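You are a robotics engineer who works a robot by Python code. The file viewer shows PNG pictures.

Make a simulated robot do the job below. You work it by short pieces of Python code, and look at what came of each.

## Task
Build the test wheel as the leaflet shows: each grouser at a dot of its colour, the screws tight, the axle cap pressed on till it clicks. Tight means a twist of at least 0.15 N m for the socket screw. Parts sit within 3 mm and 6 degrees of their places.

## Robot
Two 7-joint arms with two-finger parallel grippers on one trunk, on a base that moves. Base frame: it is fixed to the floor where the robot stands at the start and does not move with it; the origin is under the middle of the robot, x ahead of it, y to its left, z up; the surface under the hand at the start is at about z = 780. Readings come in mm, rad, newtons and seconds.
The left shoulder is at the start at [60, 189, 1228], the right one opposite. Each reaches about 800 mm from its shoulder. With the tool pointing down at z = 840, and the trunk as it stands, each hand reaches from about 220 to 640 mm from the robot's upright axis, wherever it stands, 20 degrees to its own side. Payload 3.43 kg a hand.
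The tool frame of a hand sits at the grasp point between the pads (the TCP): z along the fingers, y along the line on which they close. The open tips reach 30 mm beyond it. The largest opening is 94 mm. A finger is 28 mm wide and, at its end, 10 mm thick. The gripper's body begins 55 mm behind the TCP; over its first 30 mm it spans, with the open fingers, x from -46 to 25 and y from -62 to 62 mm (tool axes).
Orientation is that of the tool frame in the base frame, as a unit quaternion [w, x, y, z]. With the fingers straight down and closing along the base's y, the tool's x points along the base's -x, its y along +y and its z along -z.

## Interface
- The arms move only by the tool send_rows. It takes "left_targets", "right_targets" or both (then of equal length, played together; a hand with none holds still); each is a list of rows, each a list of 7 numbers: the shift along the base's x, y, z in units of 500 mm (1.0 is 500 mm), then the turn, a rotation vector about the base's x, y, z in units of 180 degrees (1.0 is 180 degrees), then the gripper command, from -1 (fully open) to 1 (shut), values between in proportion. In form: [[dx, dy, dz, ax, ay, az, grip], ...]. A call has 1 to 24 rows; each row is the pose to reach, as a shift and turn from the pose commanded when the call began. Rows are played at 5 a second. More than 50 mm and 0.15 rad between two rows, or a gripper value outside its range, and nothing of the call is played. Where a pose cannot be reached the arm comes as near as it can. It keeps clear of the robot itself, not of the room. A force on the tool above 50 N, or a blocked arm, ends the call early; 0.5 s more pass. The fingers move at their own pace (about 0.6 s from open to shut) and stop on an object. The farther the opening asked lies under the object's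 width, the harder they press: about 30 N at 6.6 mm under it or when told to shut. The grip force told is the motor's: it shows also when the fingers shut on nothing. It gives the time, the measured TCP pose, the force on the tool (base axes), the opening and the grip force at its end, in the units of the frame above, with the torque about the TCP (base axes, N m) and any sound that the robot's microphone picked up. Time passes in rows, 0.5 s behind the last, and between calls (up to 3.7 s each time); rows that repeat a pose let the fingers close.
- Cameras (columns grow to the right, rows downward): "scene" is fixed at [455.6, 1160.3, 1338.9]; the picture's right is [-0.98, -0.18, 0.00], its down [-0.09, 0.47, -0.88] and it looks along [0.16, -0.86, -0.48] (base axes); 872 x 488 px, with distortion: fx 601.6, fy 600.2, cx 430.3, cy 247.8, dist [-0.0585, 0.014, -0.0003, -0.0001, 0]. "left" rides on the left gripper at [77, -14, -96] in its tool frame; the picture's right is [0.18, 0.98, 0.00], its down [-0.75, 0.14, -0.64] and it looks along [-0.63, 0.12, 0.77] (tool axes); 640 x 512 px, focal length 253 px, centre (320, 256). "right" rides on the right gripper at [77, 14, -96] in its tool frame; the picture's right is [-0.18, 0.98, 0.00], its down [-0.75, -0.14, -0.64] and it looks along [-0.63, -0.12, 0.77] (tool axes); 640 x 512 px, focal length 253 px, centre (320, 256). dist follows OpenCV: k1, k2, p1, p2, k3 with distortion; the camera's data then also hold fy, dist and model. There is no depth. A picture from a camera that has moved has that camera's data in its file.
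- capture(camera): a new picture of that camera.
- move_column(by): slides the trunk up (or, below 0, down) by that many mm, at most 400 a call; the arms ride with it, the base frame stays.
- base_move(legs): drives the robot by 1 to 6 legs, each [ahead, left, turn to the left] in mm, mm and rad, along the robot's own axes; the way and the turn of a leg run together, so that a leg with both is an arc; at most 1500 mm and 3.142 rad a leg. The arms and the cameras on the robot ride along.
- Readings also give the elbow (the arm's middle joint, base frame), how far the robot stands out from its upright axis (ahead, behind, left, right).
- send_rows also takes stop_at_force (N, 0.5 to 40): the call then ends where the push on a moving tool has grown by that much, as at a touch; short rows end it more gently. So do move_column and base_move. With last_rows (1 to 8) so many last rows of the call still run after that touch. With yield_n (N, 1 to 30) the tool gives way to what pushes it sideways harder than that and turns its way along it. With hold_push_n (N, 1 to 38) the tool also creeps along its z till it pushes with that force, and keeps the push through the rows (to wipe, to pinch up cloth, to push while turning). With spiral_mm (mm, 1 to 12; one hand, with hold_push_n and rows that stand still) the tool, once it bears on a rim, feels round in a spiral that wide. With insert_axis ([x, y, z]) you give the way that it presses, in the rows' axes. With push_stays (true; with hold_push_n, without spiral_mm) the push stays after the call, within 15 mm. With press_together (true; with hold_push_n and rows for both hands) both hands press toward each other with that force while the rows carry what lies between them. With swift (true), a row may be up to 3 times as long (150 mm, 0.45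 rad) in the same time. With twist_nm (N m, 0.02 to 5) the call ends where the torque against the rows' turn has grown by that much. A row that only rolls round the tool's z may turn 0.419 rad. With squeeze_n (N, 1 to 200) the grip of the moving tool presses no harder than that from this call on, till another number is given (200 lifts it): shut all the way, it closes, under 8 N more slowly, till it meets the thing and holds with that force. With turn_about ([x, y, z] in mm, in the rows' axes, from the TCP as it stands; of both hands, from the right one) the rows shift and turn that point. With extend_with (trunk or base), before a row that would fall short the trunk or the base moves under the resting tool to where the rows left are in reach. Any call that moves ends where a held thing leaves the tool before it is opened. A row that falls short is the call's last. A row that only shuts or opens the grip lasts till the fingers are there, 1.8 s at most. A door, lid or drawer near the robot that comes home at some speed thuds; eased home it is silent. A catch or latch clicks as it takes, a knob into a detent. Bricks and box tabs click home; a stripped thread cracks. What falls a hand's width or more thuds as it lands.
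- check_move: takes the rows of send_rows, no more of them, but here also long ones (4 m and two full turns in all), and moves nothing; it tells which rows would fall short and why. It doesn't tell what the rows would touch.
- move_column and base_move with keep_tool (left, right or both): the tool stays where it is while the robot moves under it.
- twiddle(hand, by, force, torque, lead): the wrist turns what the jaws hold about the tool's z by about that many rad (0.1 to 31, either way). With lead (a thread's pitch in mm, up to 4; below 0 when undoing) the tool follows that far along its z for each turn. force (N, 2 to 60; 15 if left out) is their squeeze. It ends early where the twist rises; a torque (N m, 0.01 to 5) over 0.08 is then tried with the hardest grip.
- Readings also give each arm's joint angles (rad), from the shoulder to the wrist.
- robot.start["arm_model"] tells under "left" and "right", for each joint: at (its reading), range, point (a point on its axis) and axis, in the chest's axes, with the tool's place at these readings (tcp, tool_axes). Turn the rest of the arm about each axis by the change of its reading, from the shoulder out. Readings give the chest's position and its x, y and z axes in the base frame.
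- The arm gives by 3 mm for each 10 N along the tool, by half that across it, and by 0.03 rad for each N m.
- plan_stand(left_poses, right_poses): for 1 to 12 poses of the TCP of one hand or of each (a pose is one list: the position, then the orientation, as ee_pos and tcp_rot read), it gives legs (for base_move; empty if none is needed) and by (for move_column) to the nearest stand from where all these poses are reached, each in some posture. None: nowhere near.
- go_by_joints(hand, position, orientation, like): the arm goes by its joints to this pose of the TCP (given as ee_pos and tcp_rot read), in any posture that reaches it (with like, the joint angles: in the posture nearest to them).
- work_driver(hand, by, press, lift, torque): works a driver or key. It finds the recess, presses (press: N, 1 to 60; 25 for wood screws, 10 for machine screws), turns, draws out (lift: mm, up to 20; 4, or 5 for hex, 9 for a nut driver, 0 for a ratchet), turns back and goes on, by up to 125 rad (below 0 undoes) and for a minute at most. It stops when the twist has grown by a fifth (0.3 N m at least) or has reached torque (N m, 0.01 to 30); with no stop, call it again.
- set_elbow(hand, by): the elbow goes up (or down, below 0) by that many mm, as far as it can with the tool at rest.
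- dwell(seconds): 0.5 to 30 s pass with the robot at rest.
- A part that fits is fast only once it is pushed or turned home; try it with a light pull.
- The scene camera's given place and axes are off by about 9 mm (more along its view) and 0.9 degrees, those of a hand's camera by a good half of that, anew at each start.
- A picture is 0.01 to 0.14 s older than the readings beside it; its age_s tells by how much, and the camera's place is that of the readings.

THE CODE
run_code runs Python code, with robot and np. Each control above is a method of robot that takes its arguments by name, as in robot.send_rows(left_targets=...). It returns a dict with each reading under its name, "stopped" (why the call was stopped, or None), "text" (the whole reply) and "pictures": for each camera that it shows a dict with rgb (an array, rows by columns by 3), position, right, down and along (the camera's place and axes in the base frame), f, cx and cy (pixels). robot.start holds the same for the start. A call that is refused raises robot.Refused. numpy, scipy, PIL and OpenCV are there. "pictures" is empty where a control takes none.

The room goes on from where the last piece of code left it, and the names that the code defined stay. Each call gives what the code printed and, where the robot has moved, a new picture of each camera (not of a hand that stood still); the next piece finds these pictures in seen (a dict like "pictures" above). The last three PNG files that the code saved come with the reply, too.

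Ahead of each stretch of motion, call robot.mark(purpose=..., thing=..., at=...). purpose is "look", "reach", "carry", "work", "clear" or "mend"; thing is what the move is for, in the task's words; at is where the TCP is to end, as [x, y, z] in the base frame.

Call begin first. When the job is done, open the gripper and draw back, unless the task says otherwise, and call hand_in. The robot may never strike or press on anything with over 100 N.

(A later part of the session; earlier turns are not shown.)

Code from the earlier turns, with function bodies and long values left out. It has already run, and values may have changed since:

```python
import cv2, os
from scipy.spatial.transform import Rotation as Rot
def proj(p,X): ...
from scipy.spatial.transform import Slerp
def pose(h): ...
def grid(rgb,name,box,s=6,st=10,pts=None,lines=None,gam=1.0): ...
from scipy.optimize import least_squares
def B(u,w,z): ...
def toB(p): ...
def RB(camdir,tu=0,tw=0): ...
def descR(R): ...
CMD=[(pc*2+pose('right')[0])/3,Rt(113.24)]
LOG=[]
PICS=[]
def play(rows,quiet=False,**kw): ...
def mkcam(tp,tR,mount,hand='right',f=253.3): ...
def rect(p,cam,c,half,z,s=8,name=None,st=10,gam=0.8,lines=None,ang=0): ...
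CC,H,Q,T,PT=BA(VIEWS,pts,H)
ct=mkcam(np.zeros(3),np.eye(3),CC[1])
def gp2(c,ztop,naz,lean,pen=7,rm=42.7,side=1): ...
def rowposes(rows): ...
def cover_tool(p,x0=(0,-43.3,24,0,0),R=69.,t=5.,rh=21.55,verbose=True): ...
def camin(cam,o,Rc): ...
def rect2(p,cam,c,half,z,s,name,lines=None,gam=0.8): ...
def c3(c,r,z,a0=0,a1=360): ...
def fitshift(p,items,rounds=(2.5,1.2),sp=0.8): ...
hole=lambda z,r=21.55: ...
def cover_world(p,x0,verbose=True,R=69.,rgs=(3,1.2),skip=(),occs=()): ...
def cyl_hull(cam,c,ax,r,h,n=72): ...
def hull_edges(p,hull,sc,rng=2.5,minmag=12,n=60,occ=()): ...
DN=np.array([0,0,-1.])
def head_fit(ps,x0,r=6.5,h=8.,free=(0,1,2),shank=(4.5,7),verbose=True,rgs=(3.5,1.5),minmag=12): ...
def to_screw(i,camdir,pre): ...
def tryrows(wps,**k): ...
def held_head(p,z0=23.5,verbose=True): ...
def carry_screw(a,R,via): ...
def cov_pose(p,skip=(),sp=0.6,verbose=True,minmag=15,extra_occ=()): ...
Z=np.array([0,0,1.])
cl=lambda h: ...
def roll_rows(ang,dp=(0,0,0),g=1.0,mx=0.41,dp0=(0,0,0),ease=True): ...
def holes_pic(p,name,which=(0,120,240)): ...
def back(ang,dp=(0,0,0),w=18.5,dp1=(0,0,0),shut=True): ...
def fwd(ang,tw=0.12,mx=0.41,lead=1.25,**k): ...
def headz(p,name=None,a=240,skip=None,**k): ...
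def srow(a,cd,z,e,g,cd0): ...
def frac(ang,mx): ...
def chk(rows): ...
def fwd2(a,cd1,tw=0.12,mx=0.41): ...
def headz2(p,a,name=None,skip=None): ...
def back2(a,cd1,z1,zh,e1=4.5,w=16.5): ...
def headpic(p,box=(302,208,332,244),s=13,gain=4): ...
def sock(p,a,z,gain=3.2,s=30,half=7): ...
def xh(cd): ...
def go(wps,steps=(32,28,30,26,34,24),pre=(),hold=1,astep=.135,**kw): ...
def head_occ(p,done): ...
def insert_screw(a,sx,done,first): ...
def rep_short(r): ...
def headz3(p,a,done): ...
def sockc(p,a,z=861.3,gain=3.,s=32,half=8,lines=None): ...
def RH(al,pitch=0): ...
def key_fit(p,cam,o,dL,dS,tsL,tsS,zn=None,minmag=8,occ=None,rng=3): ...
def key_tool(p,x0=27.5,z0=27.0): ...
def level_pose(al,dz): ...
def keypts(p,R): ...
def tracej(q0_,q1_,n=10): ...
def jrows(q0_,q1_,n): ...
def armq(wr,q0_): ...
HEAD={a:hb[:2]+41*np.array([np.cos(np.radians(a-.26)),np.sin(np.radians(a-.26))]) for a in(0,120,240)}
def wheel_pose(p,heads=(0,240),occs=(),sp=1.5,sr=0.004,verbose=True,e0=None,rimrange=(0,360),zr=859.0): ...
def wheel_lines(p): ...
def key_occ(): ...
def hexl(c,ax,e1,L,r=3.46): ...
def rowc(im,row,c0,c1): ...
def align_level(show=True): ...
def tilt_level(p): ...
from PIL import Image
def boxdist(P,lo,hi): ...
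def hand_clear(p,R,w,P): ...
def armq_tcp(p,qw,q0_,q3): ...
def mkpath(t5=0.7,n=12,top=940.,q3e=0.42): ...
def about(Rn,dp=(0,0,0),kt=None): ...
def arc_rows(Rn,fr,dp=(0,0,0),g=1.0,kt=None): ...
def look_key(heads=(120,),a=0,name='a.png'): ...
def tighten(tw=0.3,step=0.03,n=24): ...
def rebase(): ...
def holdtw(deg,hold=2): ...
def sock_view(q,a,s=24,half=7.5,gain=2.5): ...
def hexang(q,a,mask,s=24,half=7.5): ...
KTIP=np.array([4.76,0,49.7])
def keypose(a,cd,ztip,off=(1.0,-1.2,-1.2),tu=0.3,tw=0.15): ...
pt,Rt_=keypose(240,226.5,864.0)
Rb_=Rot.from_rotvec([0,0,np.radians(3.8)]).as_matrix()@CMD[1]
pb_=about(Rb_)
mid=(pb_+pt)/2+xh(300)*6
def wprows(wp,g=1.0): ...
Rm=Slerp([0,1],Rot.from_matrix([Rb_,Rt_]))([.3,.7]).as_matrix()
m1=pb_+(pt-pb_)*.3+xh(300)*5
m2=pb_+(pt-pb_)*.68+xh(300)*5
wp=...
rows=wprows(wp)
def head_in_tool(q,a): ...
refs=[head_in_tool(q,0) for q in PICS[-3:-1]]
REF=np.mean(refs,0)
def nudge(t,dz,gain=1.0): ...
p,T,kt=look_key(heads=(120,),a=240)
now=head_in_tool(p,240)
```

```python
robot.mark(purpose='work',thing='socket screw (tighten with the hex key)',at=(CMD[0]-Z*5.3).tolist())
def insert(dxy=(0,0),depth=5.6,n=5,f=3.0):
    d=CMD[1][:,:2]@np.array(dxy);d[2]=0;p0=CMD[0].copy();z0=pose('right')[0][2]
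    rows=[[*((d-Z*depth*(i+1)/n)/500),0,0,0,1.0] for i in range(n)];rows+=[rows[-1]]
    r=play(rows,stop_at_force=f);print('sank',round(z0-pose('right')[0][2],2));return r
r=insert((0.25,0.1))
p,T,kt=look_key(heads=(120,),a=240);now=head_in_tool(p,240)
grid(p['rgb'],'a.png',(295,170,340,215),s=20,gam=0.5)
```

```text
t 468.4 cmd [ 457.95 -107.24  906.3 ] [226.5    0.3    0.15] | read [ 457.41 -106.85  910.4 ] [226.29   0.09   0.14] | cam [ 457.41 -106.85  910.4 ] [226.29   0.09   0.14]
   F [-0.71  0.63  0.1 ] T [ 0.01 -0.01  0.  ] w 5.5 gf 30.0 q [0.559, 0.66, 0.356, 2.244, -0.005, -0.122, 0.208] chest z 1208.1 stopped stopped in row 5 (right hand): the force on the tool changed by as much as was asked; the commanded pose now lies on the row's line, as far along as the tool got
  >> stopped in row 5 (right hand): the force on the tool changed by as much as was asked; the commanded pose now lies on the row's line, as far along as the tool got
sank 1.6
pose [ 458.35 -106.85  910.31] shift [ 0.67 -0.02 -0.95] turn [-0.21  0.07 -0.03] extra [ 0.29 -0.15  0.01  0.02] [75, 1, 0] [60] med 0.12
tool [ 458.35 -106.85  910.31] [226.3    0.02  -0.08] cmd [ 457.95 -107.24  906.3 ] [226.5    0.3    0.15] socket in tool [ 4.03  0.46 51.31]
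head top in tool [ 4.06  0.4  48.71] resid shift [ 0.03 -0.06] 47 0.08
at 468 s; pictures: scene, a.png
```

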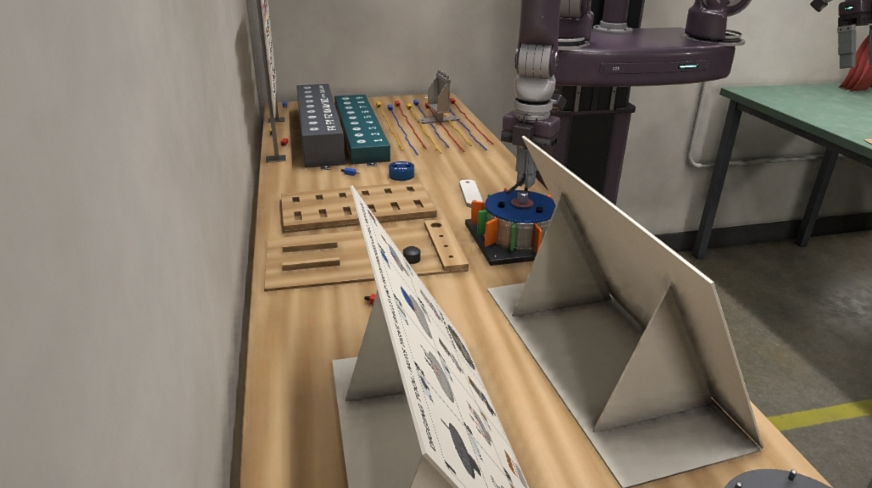

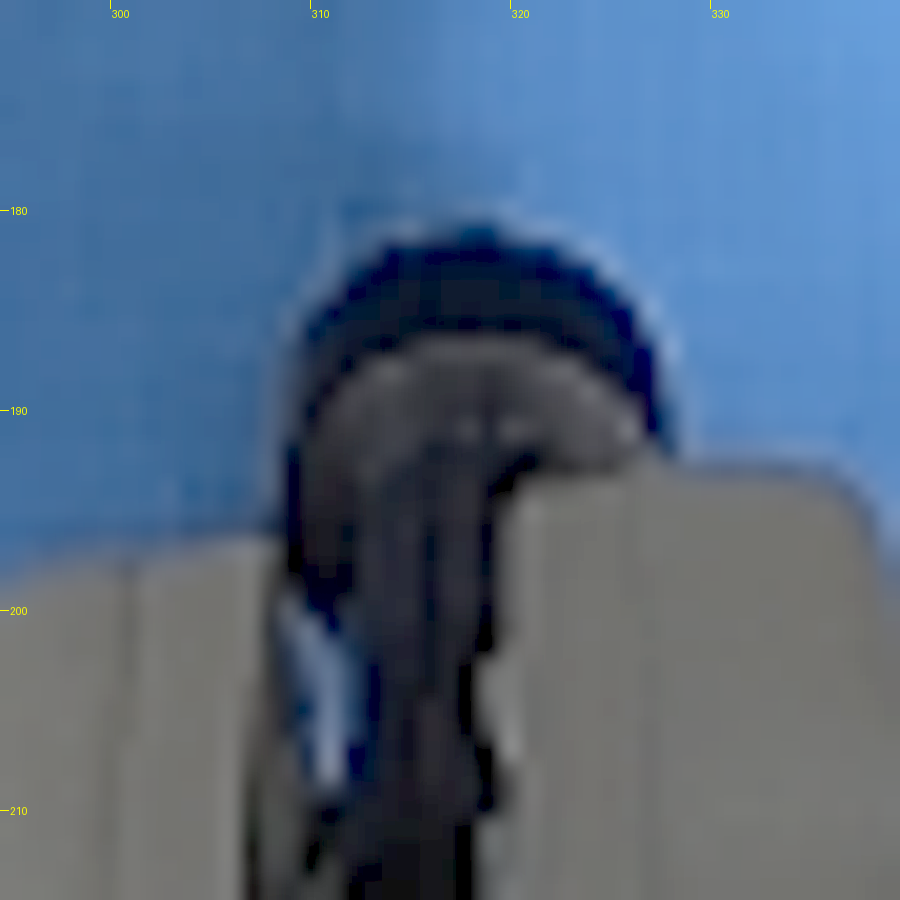

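```python
CMD[0][2]=910.0
d=CMD[1][:,:2]@np.array([-0.1,0.55]);d[2]=0;z0=pose('right')[0][2]
rows=[[*((d-Z*z)/500),0,0,0,1.0] for z in(-0.1,0.6,1.6,2.6,3.6,4.3,4.3)]
r=play(rows,stop_at_force=4);print('sank',round(z0-pose('right')[0][2],2))
p,T,kt=look_key(heads=(120,),a=240);now=head_in_tool(p,240)
grid(p['rgb'],'a.png',(295,170,340,215),s=20,gam=0.5)
```

```text
t 470.0 cmd [ 457.62 -106.79  905.7 ] [226.5    0.3    0.15] | read [ 457.72 -106.65  905.5 ] [226.29   0.09   0.14] | cam [ 457.72 -106.65  905.5 ] [226.29   0.09   0.14]
   F [-0.47  1.18 -0.3 ] T [0.04 0.   0.02] w 5.5 gf 29.7 q [0.559, 0.674, 0.363, 2.234, -0.005, -0.133, 0.208] chest z 1208.2 stopped None
sank 4.9
pose [ 458.19 -106.58  905.6 ] shift [ 0.58  0.38 -0.65] turn [-0.05 -0.07 -0.08] extra [ 0.14 -0.03  0.    0.04] [78, 0, 0] [60] med 0.10
tool [ 458.19 -106.58  905.6 ] [226.23   0.1    0.09] cmd [ 457.62 -106.79  905.7 ] [226.5    0.3    0.15] socket in tool [ 4.26  0.11 46.59]
head top in tool [ 4.4   0.15 43.99] resid shift [0.14 0.04] 37 0.08
at 470 s; pictures: scene, right, a.png
```

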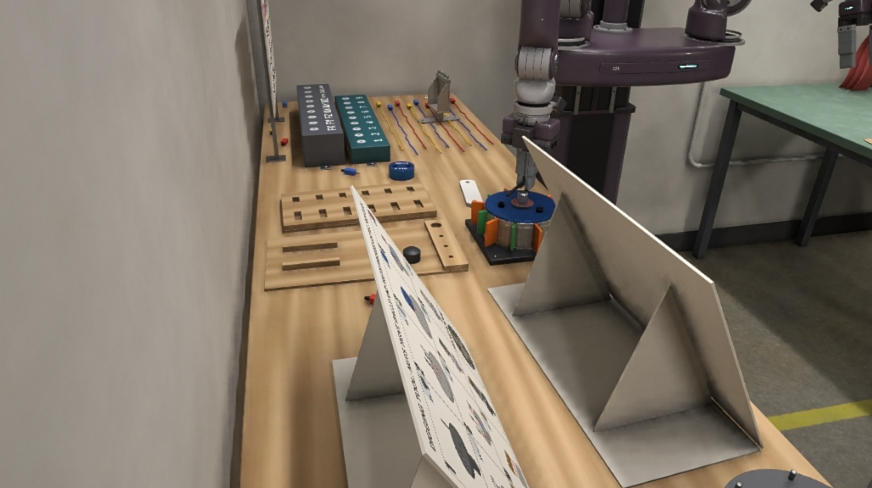

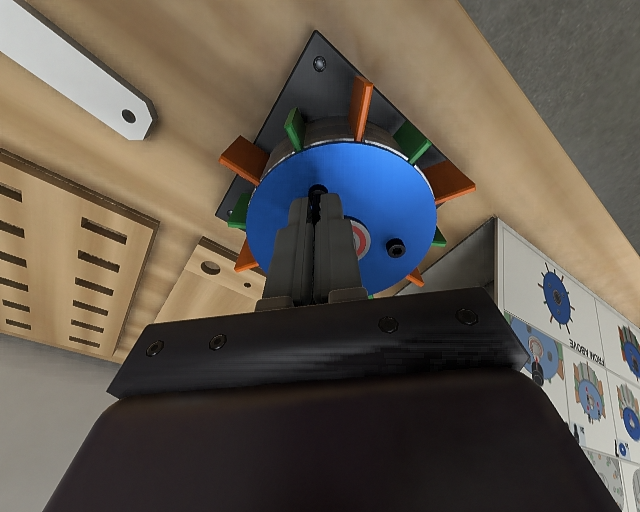

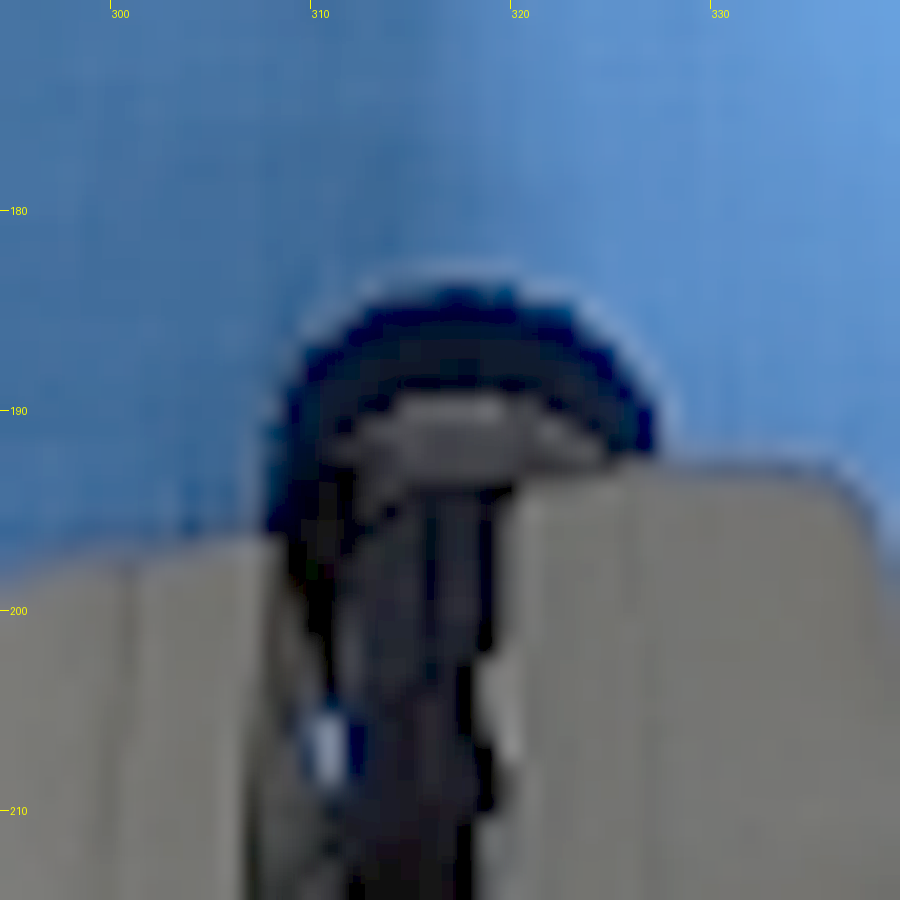

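```python
KT=np.array([4.4,0.1,47.0])
r,p0_,R0__,rd0,ang=tighten()
if r['stopped'] and 'torque' in r['stopped']:
    rebase();r=holdtw(1.5)
```

```text
t 471.6 cmd [ 458.89 -109.42  905.7 ] [185.25   0.32  -0.09] | read [ 457.73 -106.87  905.5 ] [218.81   0.55   0.19] | cam [ 457.73 -106.87  905.5 ] [218.81   0.55   0.19]
   F [ 0.03  1.84 -1.9 ] T [ 0.04 -0.03  0.07] w 5.5 gf 29.8 q [0.552, 0.67, 0.367, 2.236, 0.045, -0.138, 0.293] chest z 1208.1 stopped stopped in row 6 (right hand): the torque grew by the amount asked; the commanded pose is now the measured one
  >> stopped in row 6 (right hand): the torque grew by the amount asked; the commanded pose is now the measured one
turned -7.5 deg in 1.6 s
t 472.4 cmd [ 457.79 -106.95  905.5 ] [217.31   0.56   0.18] | read [ 457.64 -106.83  905.5 ] [218.25   0.68   0.09] | cam [ 457.64 -106.83  905.5 ] [218.25   0.68   0.09]
   F [ 1.51  0.98 -0.1 ] T [-0.02 -0.06  0.26] w 5.5 gf 30.1 q [0.55, 0.67, 0.367, 2.236, 0.063, -0.138, 0.29] chest z 1208.1 stopped None
mean F [ 0.48  1.45 -0.85] T [0.0, -0.06, 0.26]
at 472 s; pictures: scene, right
```

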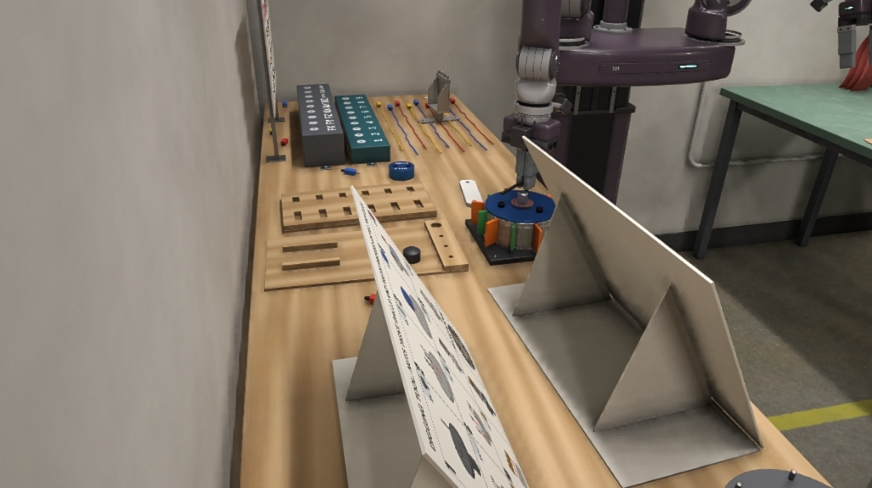

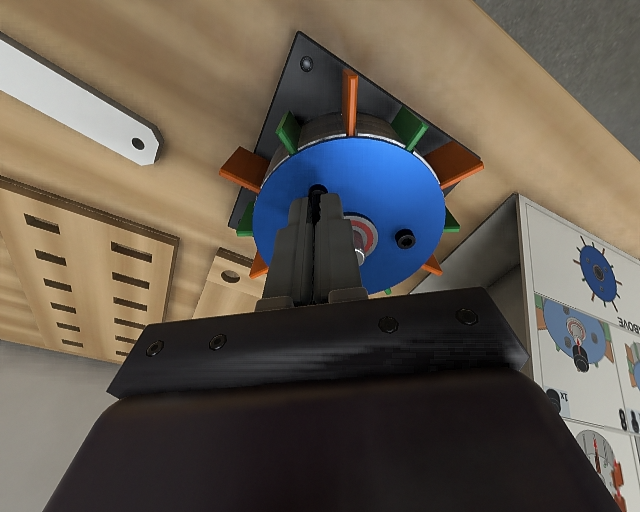

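```python
p,T,kt=look_key(heads=(120,),a=240);ref2=head_in_tool(p,240)
KTIP=np.array([4.4,0.05,49.3])
def keypose(a,cd,ztip,off,tu=0.2,tw=0.1):
    return B(*HEAD[a],ztip)-RB(cd)@KTIP+B(*off),RB(cd,tu,tw)
pt,Rt_=keypose(120,199.0,863.8,(0,-0.8,-0.3))
Rb_=Rot.from_rotvec([0,0,np.radians(3.6)]).as_matrix()@CMD[1];pb_=about(Rb_)
Rm=Slerp([0,1],Rot.from_matrix([Rb_,Rt_]))([.3,.65,.95]).as_matrix()
m1=pb_+(pt-pb_)*.3+xh(180)*5;m1[2]=920;m2=pb_+(pt-pb_)*.68+xh(180)*5;m2[2]=920
wp=[(pb_,Rb_),(pb_+Z*3,Rb_),(pb_+Z*8,Rb_),(pb_+Z*13+xh(110)*4,Rb_),(m1,Rm[0]),(m2,Rm[1]),(pt+Z*5+xh(260)*6,Rm[2]),(pt+Z*2,Rt_),(pt,Rt_),(pt,Rt_)]
rows=wprows(wp);chk(rows)
robot.mark(purpose='carry',thing='hex key to the third socket screw',at=pt.tolist())
r=play(rows)
p,T,kt=look_key(heads=(240,),a=120);now=head_in_tool(p,120)
grid(p['rgb'],'a.png',(295,170,340,215),s=20,gam=0.5)
grid(p['rgb'],'b.png',(150,60,510,360),s=3,lines=wheel_lines(p),gam=0.8)
```

```text
pose [ 458.67 -106.81  906.35] shift [ 1.27 -0.24  0.44] turn [-0.39 -0.1   0.61] extra [ 0.5  -0.02 -0.59 -0.08] [76, 13, 7] [60] med 0.13
tool [ 458.67 -106.81  906.35] [218.83   0.71  -0.37] cmd [ 457.79 -106.95  905.5 ] [217.31   0.56   0.18] socket in tool [ 4.62  0.63 47.32]
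head top in tool [ 4.12 -0.11 44.72] resid shift [-0.49 -0.71] 38 0.07
t 474.8 cmd [459.75 -37.91 912.8 ] [199.    0.2   0.1] | read [460.42 -37.56 913.  ] [199.47   0.23   0.11] | cam [460.42 -37.56 913.  ] [199.47   0.23   0.11]
   F [0.07 0.41 0.7 ] T [0.01 0.03 0.02] w 5.5 gf 30.1 q [0.445, 0.784, 0.161, 2.128, -0.042, 0.063, 0.827] chest z 1208.1 stopped None
pose [460.47 -37.66 912.58] shift [ 0.31  0.22 -0.79] turn [-0.06  0.07 -0.09] extra [ 0.34 -0.12 -1.48  0.06] [77, 24, 25] [60] med 0.09
tool [460.47 -37.66 912.58] [199.31   0.12   0.1 ] cmd [459.75 -37.91 912.8 ] [199.    0.2   0.1] socket in tool [ 5.04  0.78 53.57]
head top in tool [ 5.18  0.77 50.97] resid shift [ 0.15 -0.02] 59 0.09
at 475 s; pictures: scene, right, a.png, b.png
```

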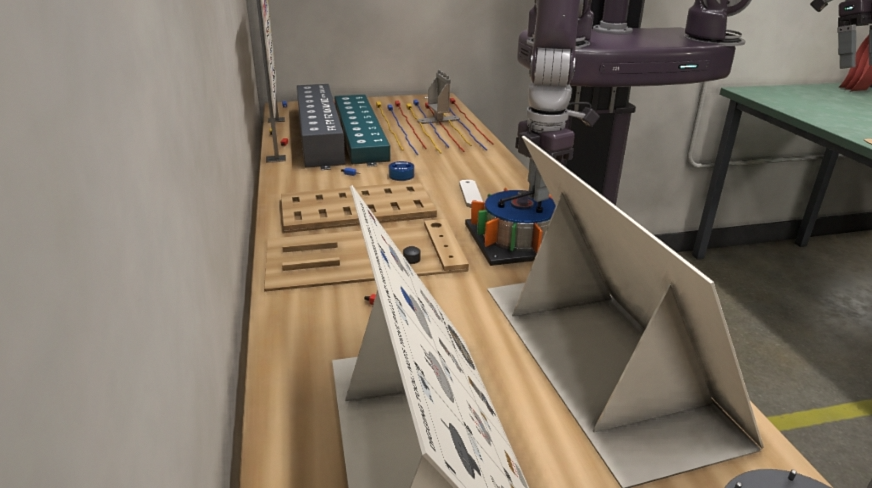

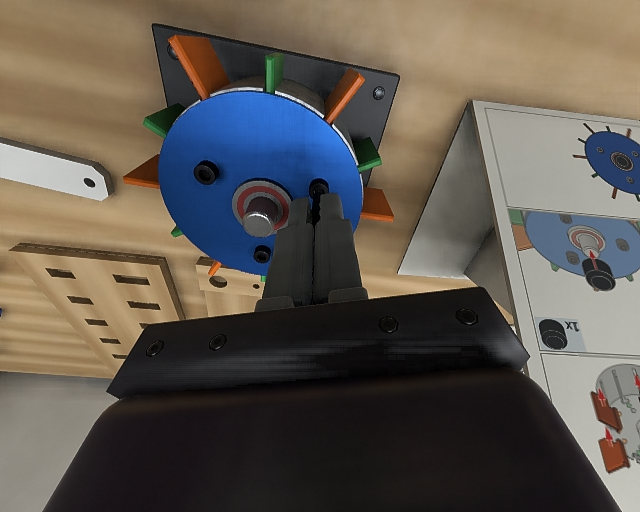

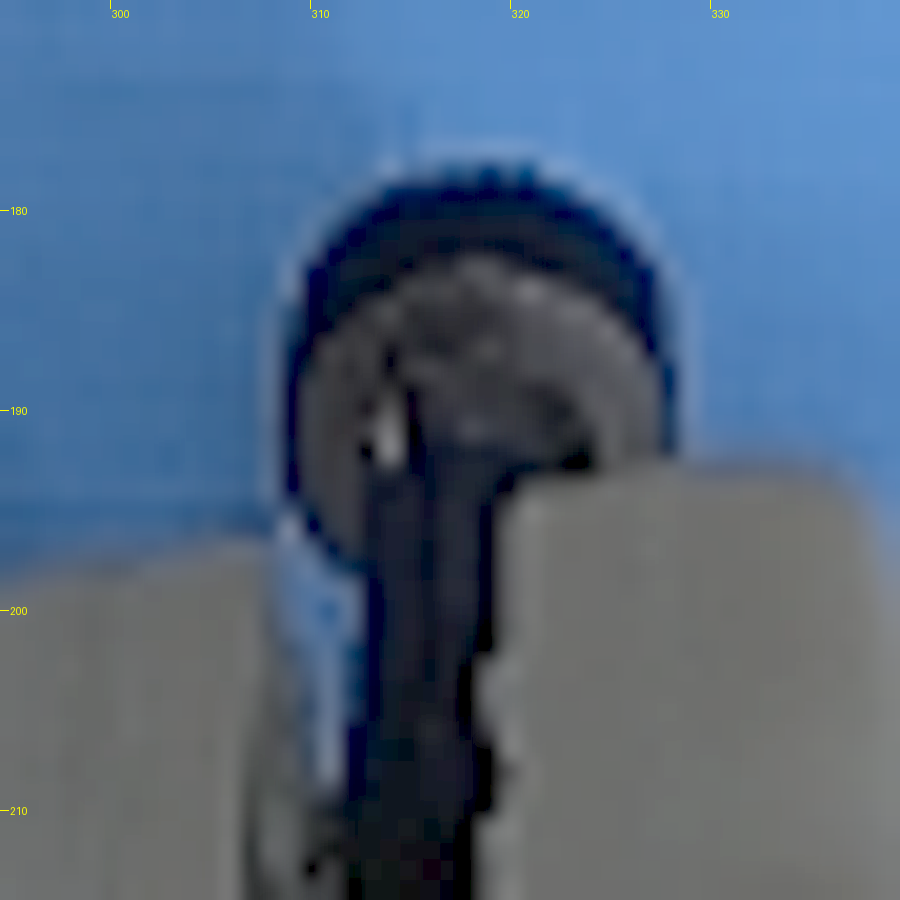

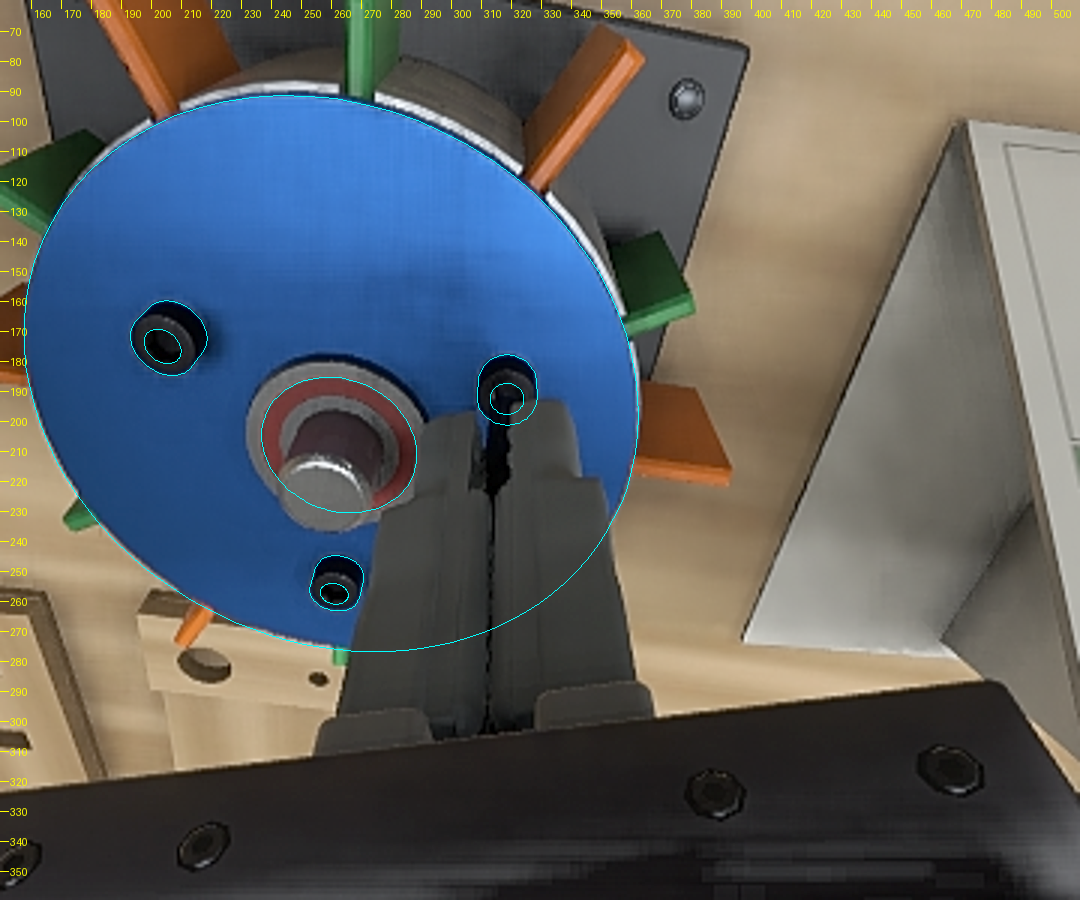

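```python
REF=np.array([4.3,-0.03,44.5])
r=nudge(now,-1.0,1.0)
p,T,kt=look_key(heads=(240,),a=120);now=head_in_tool(p,120)
grid(p['rgb'],'a.png',(295,170,340,215),s=20,gam=0.5)
```

```text
nudge [-1.09  0.47 -1.  ]
t 475.2 cmd [458.65 -37.45 911.8 ] [199.    0.2   0.1] | read [459.07 -36.65 913.1 ] [199.47   0.35   0.1 ] | cam [459.07 -36.65 913.1 ] [199.47   0.35   0.1 ]
   F [-0.03 -0.32  0.2 ] T [ 0.   -0.02 -0.02] w 5.5 gf 29.9 q [0.44, 0.787, 0.161, 2.126, -0.042, 0.065, 0.831] chest z 1208.1 stopped None
pose [459.44 -36.37 911.28] shift [-0.05 -0.13 -2.08] turn [-0.53  0.19 -0.07] extra [ 0.32 -0.02 -1.64  0.09] [83, 24, 25] [59] med 0.12
tool [459.44 -36.37 911.28] [199.38   0.09  -0.4 ] cmd [458.65 -37.45 911.8 ] [199.    0.2   0.1] socket in tool [ 4.31 -0.35 52.29]
head top in tool [ 4.75 -0.4  49.69] resid shift [ 0.43 -0.03] 58 0.08
at 475 s; pictures: scene, a.png
```

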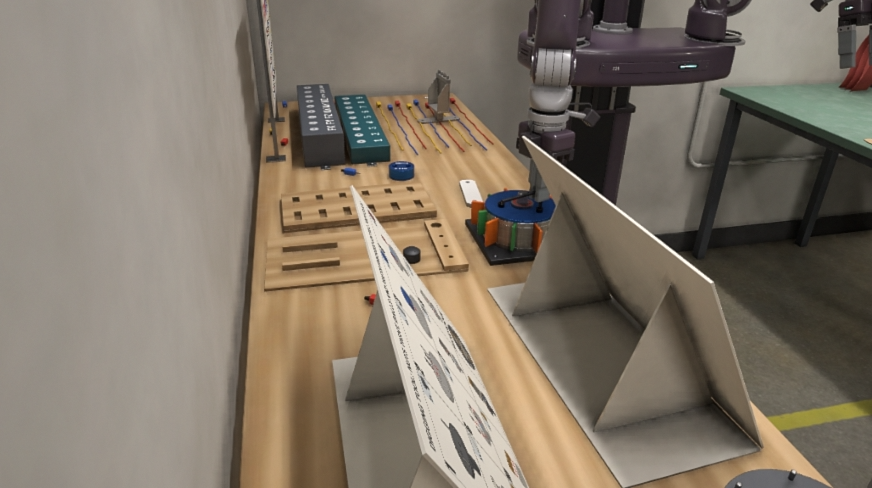

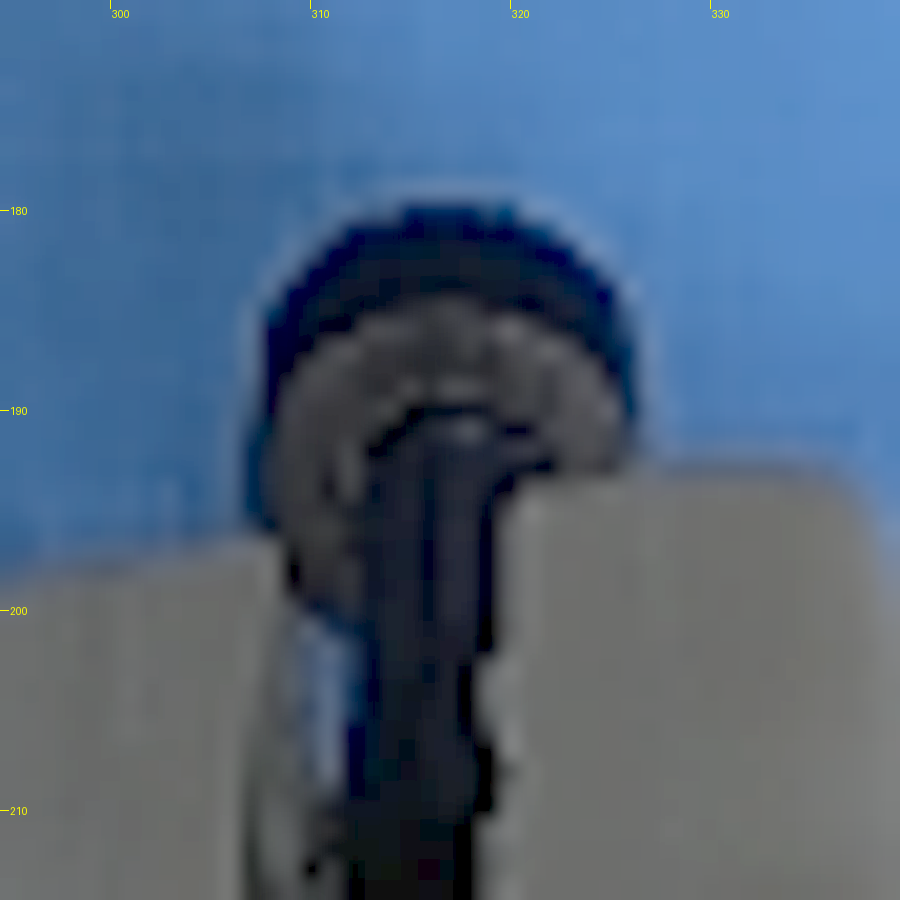

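```python
robot.mark(purpose='work',thing='socket screw (tighten with the hex key)',at=(CMD[0]-Z*5.2).tolist())
r=insert((0.3,-0.1),depth=5.2,f=4)
p,T,kt=look_key(heads=(240,),a=120);now=head_in_tool(p,120)
grid(p['rgb'],'a.png',(295,170,340,215),s=20,gam=0.5)
```

```text
t 476.7 cmd [458.4  -37.64 906.6 ] [199.    0.2   0.1] | read [459.89 -37.77 910.8 ] [199.47   0.35   0.1 ] | cam [459.89 -37.77 910.8 ] [199.47   0.35   0.1 ]
   F [0.2  1.22 0.1 ] T [-0.04 -0.01 -0.06] w 5.5 gf 30.2 q [0.44, 0.791, 0.166, 2.122, -0.042, 0.058, 0.833] chest z 1208.1 stopped stopped in row 5 (right hand): the force on the tool changed by as much as was asked; the commanded pose now lies on the row's line, as far along as the tool got
  >> stopped in row 5 (right hand): the force on the tool changed by as much as was asked; the commanded pose now lies on the row's line, as far along as the tool got
sank 2.3
pose [458.43 -36.96 909.98] shift [-1.38  0.67 -1.26] turn [-0.22 -0.68 -0.24] extra [ 0.29 -0.01 -1.2   0.1 ] [79, 24, 24] [58] med 0.13
tool [458.43 -36.96 909.98] [199.21   0.94  -0.12] cmd [458.4  -37.64 906.6 ] [199.    0.2   0.1] socket in tool [ 3.96 -0.13 50.93]
head top in tool [ 3.95 -0.16 48.33] resid shift [ 0.02 -0.01] 48 0.07
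at 477 s; pictures: scene, a.png
```

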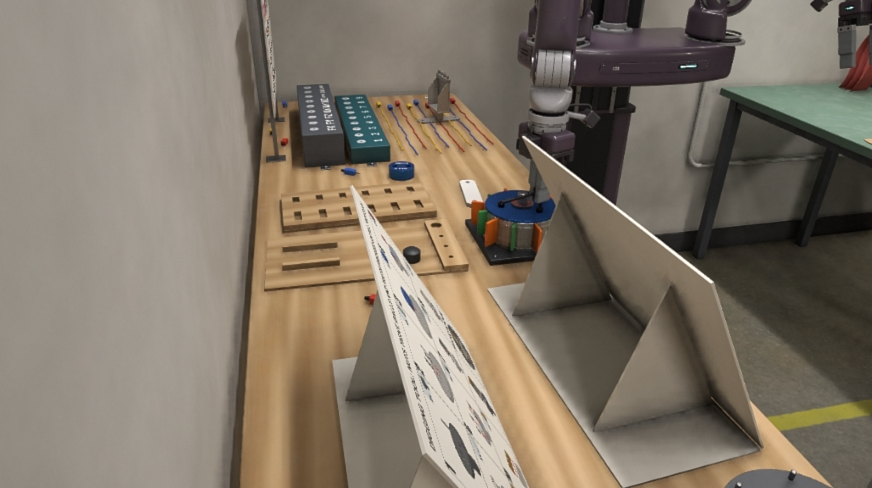

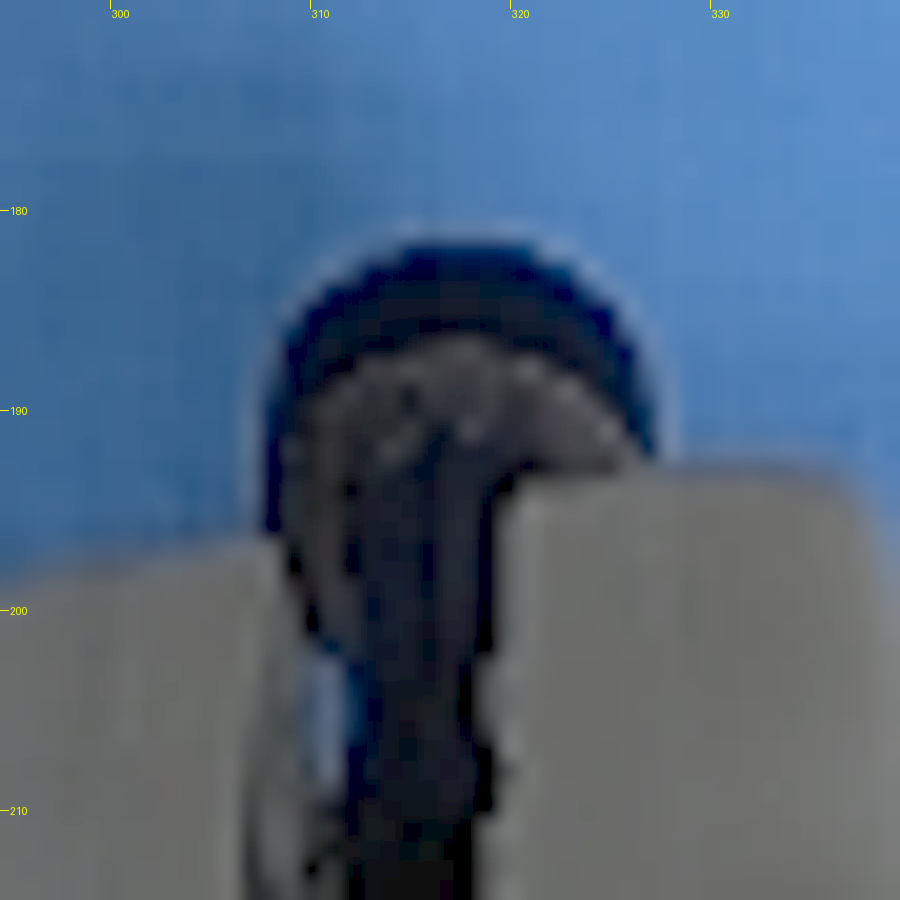

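```python
CMD[0][2]=910.2
KT=np.array([4.3,0.0,47.0])
d=CMD[1][:,:2]@np.array([-0.4,-0.1]);d[2]=0;z0=pose('right')[0][2]
Rn=Rot.from_rotvec([0,0,np.radians(-1.5)]).as_matrix()@CMD[1]
rows=wprows([(about(Rn,d-Z*z),Rn) for z in(-0.2,0.5,1.5,2.5,3.5,4.2,4.2)])
r=play(rows,stop_at_force=4);print('sank',round(z0-pose('right')[0][2],2))
p,T,kt=look_key(heads=(240,),a=120);now=head_in_tool(p,120)
grid(p['rgb'],'a.png',(295,170,340,215),s=20,gam=0.5)
```

```text
t 478.2 cmd [458.85 -37.71 906.  ] [197.5    0.2    0.09] | read [459.33 -37.31 905.6 ] [197.87   0.23   0.1 ] | cam [459.33 -37.31 905.6 ] [197.87   0.23   0.1 ]
   F [-0.02  1.21  0.5 ] T [-0.01  0.01 -0.01] w 5.5 gf 30.4 q [0.442, 0.801, 0.175, 2.114, -0.054, 0.049, 0.869] chest z 1208.1 stopped None
sank 5.2
pose [459.47 -37.35 905.48] shift [ 0.01 -0.47 -0.79] turn [-0.15 -0.14 -0.14] extra [ 0.38 -0.05 -1.24  0.13] [79, 24, 22] [60] med 0.11
tool [459.47 -37.35 905.48] [197.78   0.33  -0.01] cmd [458.85 -37.71 906.  ] [197.5    0.2    0.09] socket in tool [ 4.32  0.19 46.45]
head top in tool [ 4.31  0.14 43.85] resid shift [ 0.01 -0.04] 36 0.11
at 478 s; pictures: scene, right, a.png
```

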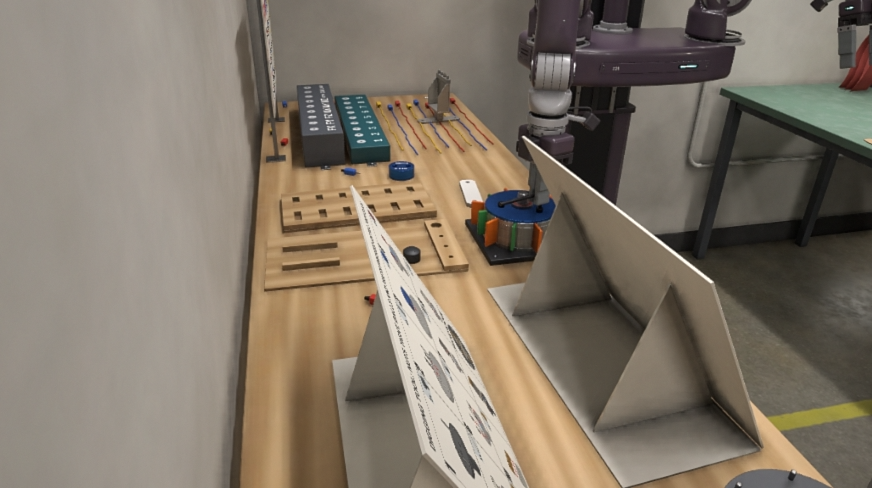

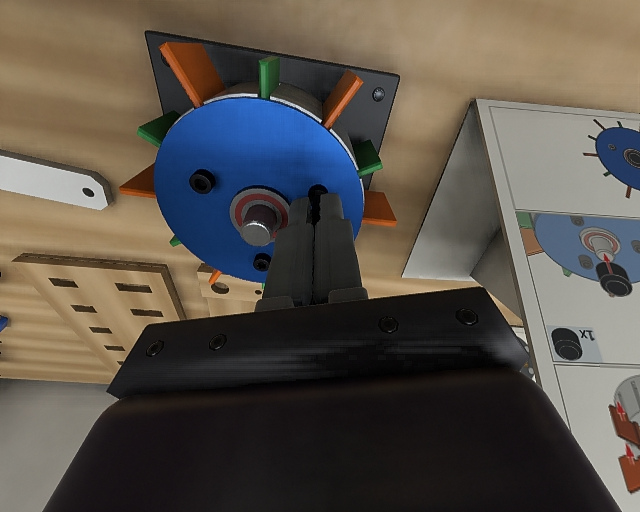

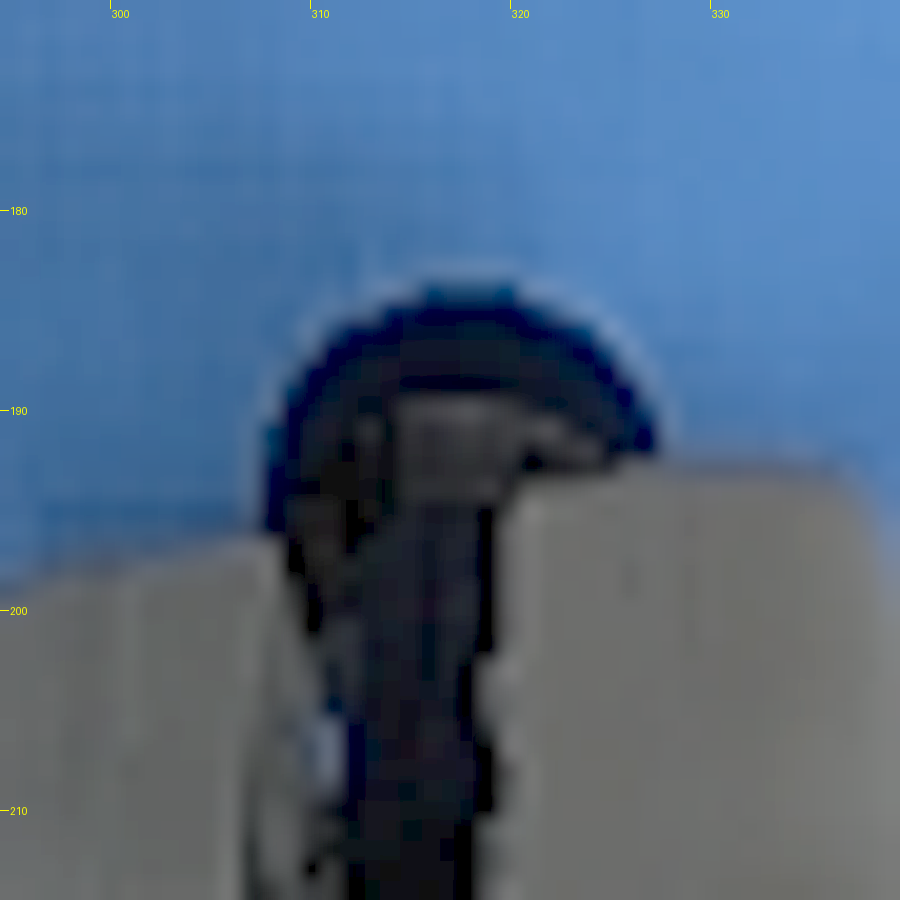

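```python
KT=np.array([4.3,0.1,46.5])
r,p0_,R0__,rd0,ang=tighten()
if r['stopped'] and 'torque' in r['stopped']:
    rebase();r=holdtw(1.7)
```

```text
t 480.9 cmd [458.6 -40.6 906. ] [156.25   0.21  -0.06] | read [459.58 -37.74 905.6 ] [186.92   0.23  -0.03] | cam [459.58 -37.74 905.6 ] [186.92   0.23  -0.03]
   F [ 0.76  0.76 -1.5 ] T [-0.02 -0.07  0.15] w 5.5 gf 30.3 q [0.442, 0.791, 0.194, 2.101, -0.061, 0.056, 1.066] chest z 1208.1 stopped stopped in row 8 (right hand): the torque grew by the amount asked; the commanded pose is now the measured one
  >> stopped in row 8 (right hand): the torque grew by the amount asked; the commanded pose is now the measured one
turned -11.0 deg in 2.7 s
t 481.7 cmd [459.59 -37.87 905.6 ] [185.22   0.23  -0.04] | read [459.54 -37.84 905.6 ] [185.25   0.34  -0.05] | cam [459.54 -37.84 905.6 ] [185.25   0.34  -0.05]
   F [-0.53 -0.21 -0.7 ] T [-0.09 -0.04  0.34] w 5.5 gf 30.0 q [0.442, 0.785, 0.201, 2.098, -0.079, 0.058, 1.114] chest z 1208.1 stopped None
mean F [ 0.49  0.19 -0.94] T [-0.07, -0.07, 0.34]
at 482 s; pictures: scene, right
```

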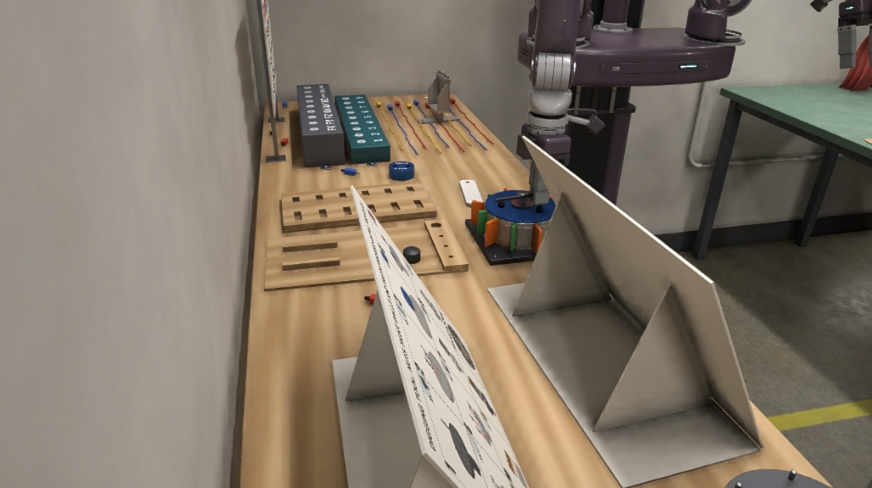

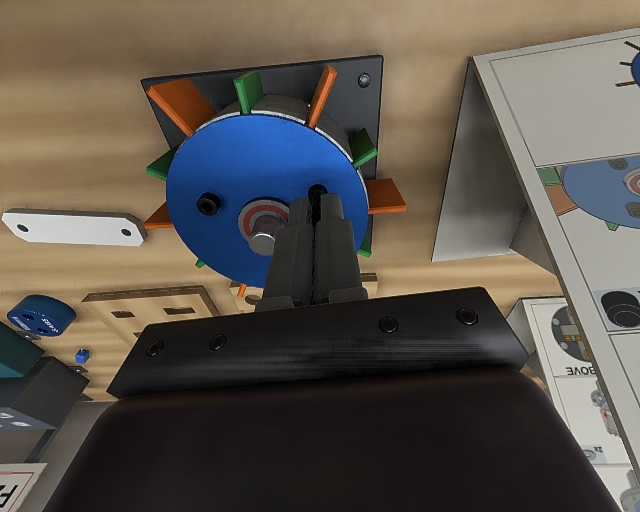

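```python
for i,q in enumerate(PICS):
    if q.get('t',0)>380: print(i,q.get('t'),toB(q['tp']).round(),descR(q['tR']).round(),q['w'])
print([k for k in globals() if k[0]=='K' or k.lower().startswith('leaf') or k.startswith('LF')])
for l in LOG:
    if 395<l[0]<445: print(l[0],toB(l[1]).round(),descR(l[2]).round(),toB(l[2][:,2]).round(2))
```

```text
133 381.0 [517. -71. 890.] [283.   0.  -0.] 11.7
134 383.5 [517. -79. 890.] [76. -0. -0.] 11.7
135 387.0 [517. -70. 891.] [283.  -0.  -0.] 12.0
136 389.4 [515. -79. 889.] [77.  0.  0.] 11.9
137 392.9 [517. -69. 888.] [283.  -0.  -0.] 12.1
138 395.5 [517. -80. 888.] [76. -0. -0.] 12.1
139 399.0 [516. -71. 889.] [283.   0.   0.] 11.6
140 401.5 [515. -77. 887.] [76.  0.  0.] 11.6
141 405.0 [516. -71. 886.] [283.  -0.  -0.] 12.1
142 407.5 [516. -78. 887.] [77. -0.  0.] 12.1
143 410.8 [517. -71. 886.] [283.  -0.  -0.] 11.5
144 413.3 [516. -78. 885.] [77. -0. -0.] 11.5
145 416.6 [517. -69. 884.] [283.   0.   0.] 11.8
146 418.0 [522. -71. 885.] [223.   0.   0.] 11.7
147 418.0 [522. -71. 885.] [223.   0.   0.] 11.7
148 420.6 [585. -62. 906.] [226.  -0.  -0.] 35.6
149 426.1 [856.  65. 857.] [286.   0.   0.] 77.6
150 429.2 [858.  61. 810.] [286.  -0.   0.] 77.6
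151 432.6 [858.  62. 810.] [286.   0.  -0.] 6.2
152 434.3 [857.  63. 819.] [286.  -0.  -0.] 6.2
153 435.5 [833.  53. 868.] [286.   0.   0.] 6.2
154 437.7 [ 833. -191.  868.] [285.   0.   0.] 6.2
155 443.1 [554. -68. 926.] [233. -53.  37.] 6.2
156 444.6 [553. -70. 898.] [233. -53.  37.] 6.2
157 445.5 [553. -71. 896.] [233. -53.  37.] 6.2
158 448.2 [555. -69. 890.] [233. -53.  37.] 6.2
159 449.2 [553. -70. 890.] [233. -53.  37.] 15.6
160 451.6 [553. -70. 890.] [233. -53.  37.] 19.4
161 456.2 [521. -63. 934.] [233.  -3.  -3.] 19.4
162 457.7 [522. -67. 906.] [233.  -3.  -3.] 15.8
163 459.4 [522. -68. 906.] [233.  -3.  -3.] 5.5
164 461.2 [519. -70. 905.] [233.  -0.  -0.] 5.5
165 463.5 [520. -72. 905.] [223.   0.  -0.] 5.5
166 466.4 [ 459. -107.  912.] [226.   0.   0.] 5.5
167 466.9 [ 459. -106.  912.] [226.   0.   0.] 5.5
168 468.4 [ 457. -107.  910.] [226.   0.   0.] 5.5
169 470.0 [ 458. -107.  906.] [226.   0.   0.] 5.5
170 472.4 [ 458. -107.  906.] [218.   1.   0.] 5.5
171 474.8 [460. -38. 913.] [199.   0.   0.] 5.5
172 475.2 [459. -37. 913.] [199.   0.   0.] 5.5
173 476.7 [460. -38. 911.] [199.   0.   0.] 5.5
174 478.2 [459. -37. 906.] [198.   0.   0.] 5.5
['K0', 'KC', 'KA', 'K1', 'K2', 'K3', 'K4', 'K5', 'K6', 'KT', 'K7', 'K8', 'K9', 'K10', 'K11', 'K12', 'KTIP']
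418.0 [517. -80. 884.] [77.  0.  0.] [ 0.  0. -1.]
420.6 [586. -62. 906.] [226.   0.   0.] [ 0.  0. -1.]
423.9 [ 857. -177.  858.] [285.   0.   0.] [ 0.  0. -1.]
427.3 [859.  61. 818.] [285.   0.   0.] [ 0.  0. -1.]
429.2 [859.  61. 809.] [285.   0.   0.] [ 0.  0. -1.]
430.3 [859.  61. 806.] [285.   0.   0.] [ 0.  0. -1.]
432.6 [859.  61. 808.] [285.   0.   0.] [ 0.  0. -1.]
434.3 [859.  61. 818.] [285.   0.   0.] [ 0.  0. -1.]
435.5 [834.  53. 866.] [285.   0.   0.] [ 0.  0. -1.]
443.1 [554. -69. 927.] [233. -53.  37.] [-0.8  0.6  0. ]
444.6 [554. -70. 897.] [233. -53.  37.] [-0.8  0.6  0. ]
at 482 s; pictures: none, as the robot has not moved
```

```python
Image.fromarray(np.hstack([PICS[149]['rgb'],PICS[153]['rgb'],PICS[154]['rgb']])).save('a.png')
q=PICS[149];cam=mkcam(q['tp'],q['tR'],CC[1])
rect(q,cam,(850,60),180,780,s=3,name='b.png',st=20)
print([k for k in Q.keys()])
im=Q['S']['rgb'];Image.fromarray(im).resize((1744,976),Image.LANCZOS).save('c.png')
```

```text
['S', 'L0', 'L1', 'R1', 'R2', 'R3', 'A1', 'A2', 'A4', 'A5', 'B3', 'B6', 'G3', 'G8', 'G10', 'G11']
at 482 s; pictures: a.png, b.png, c.png
```

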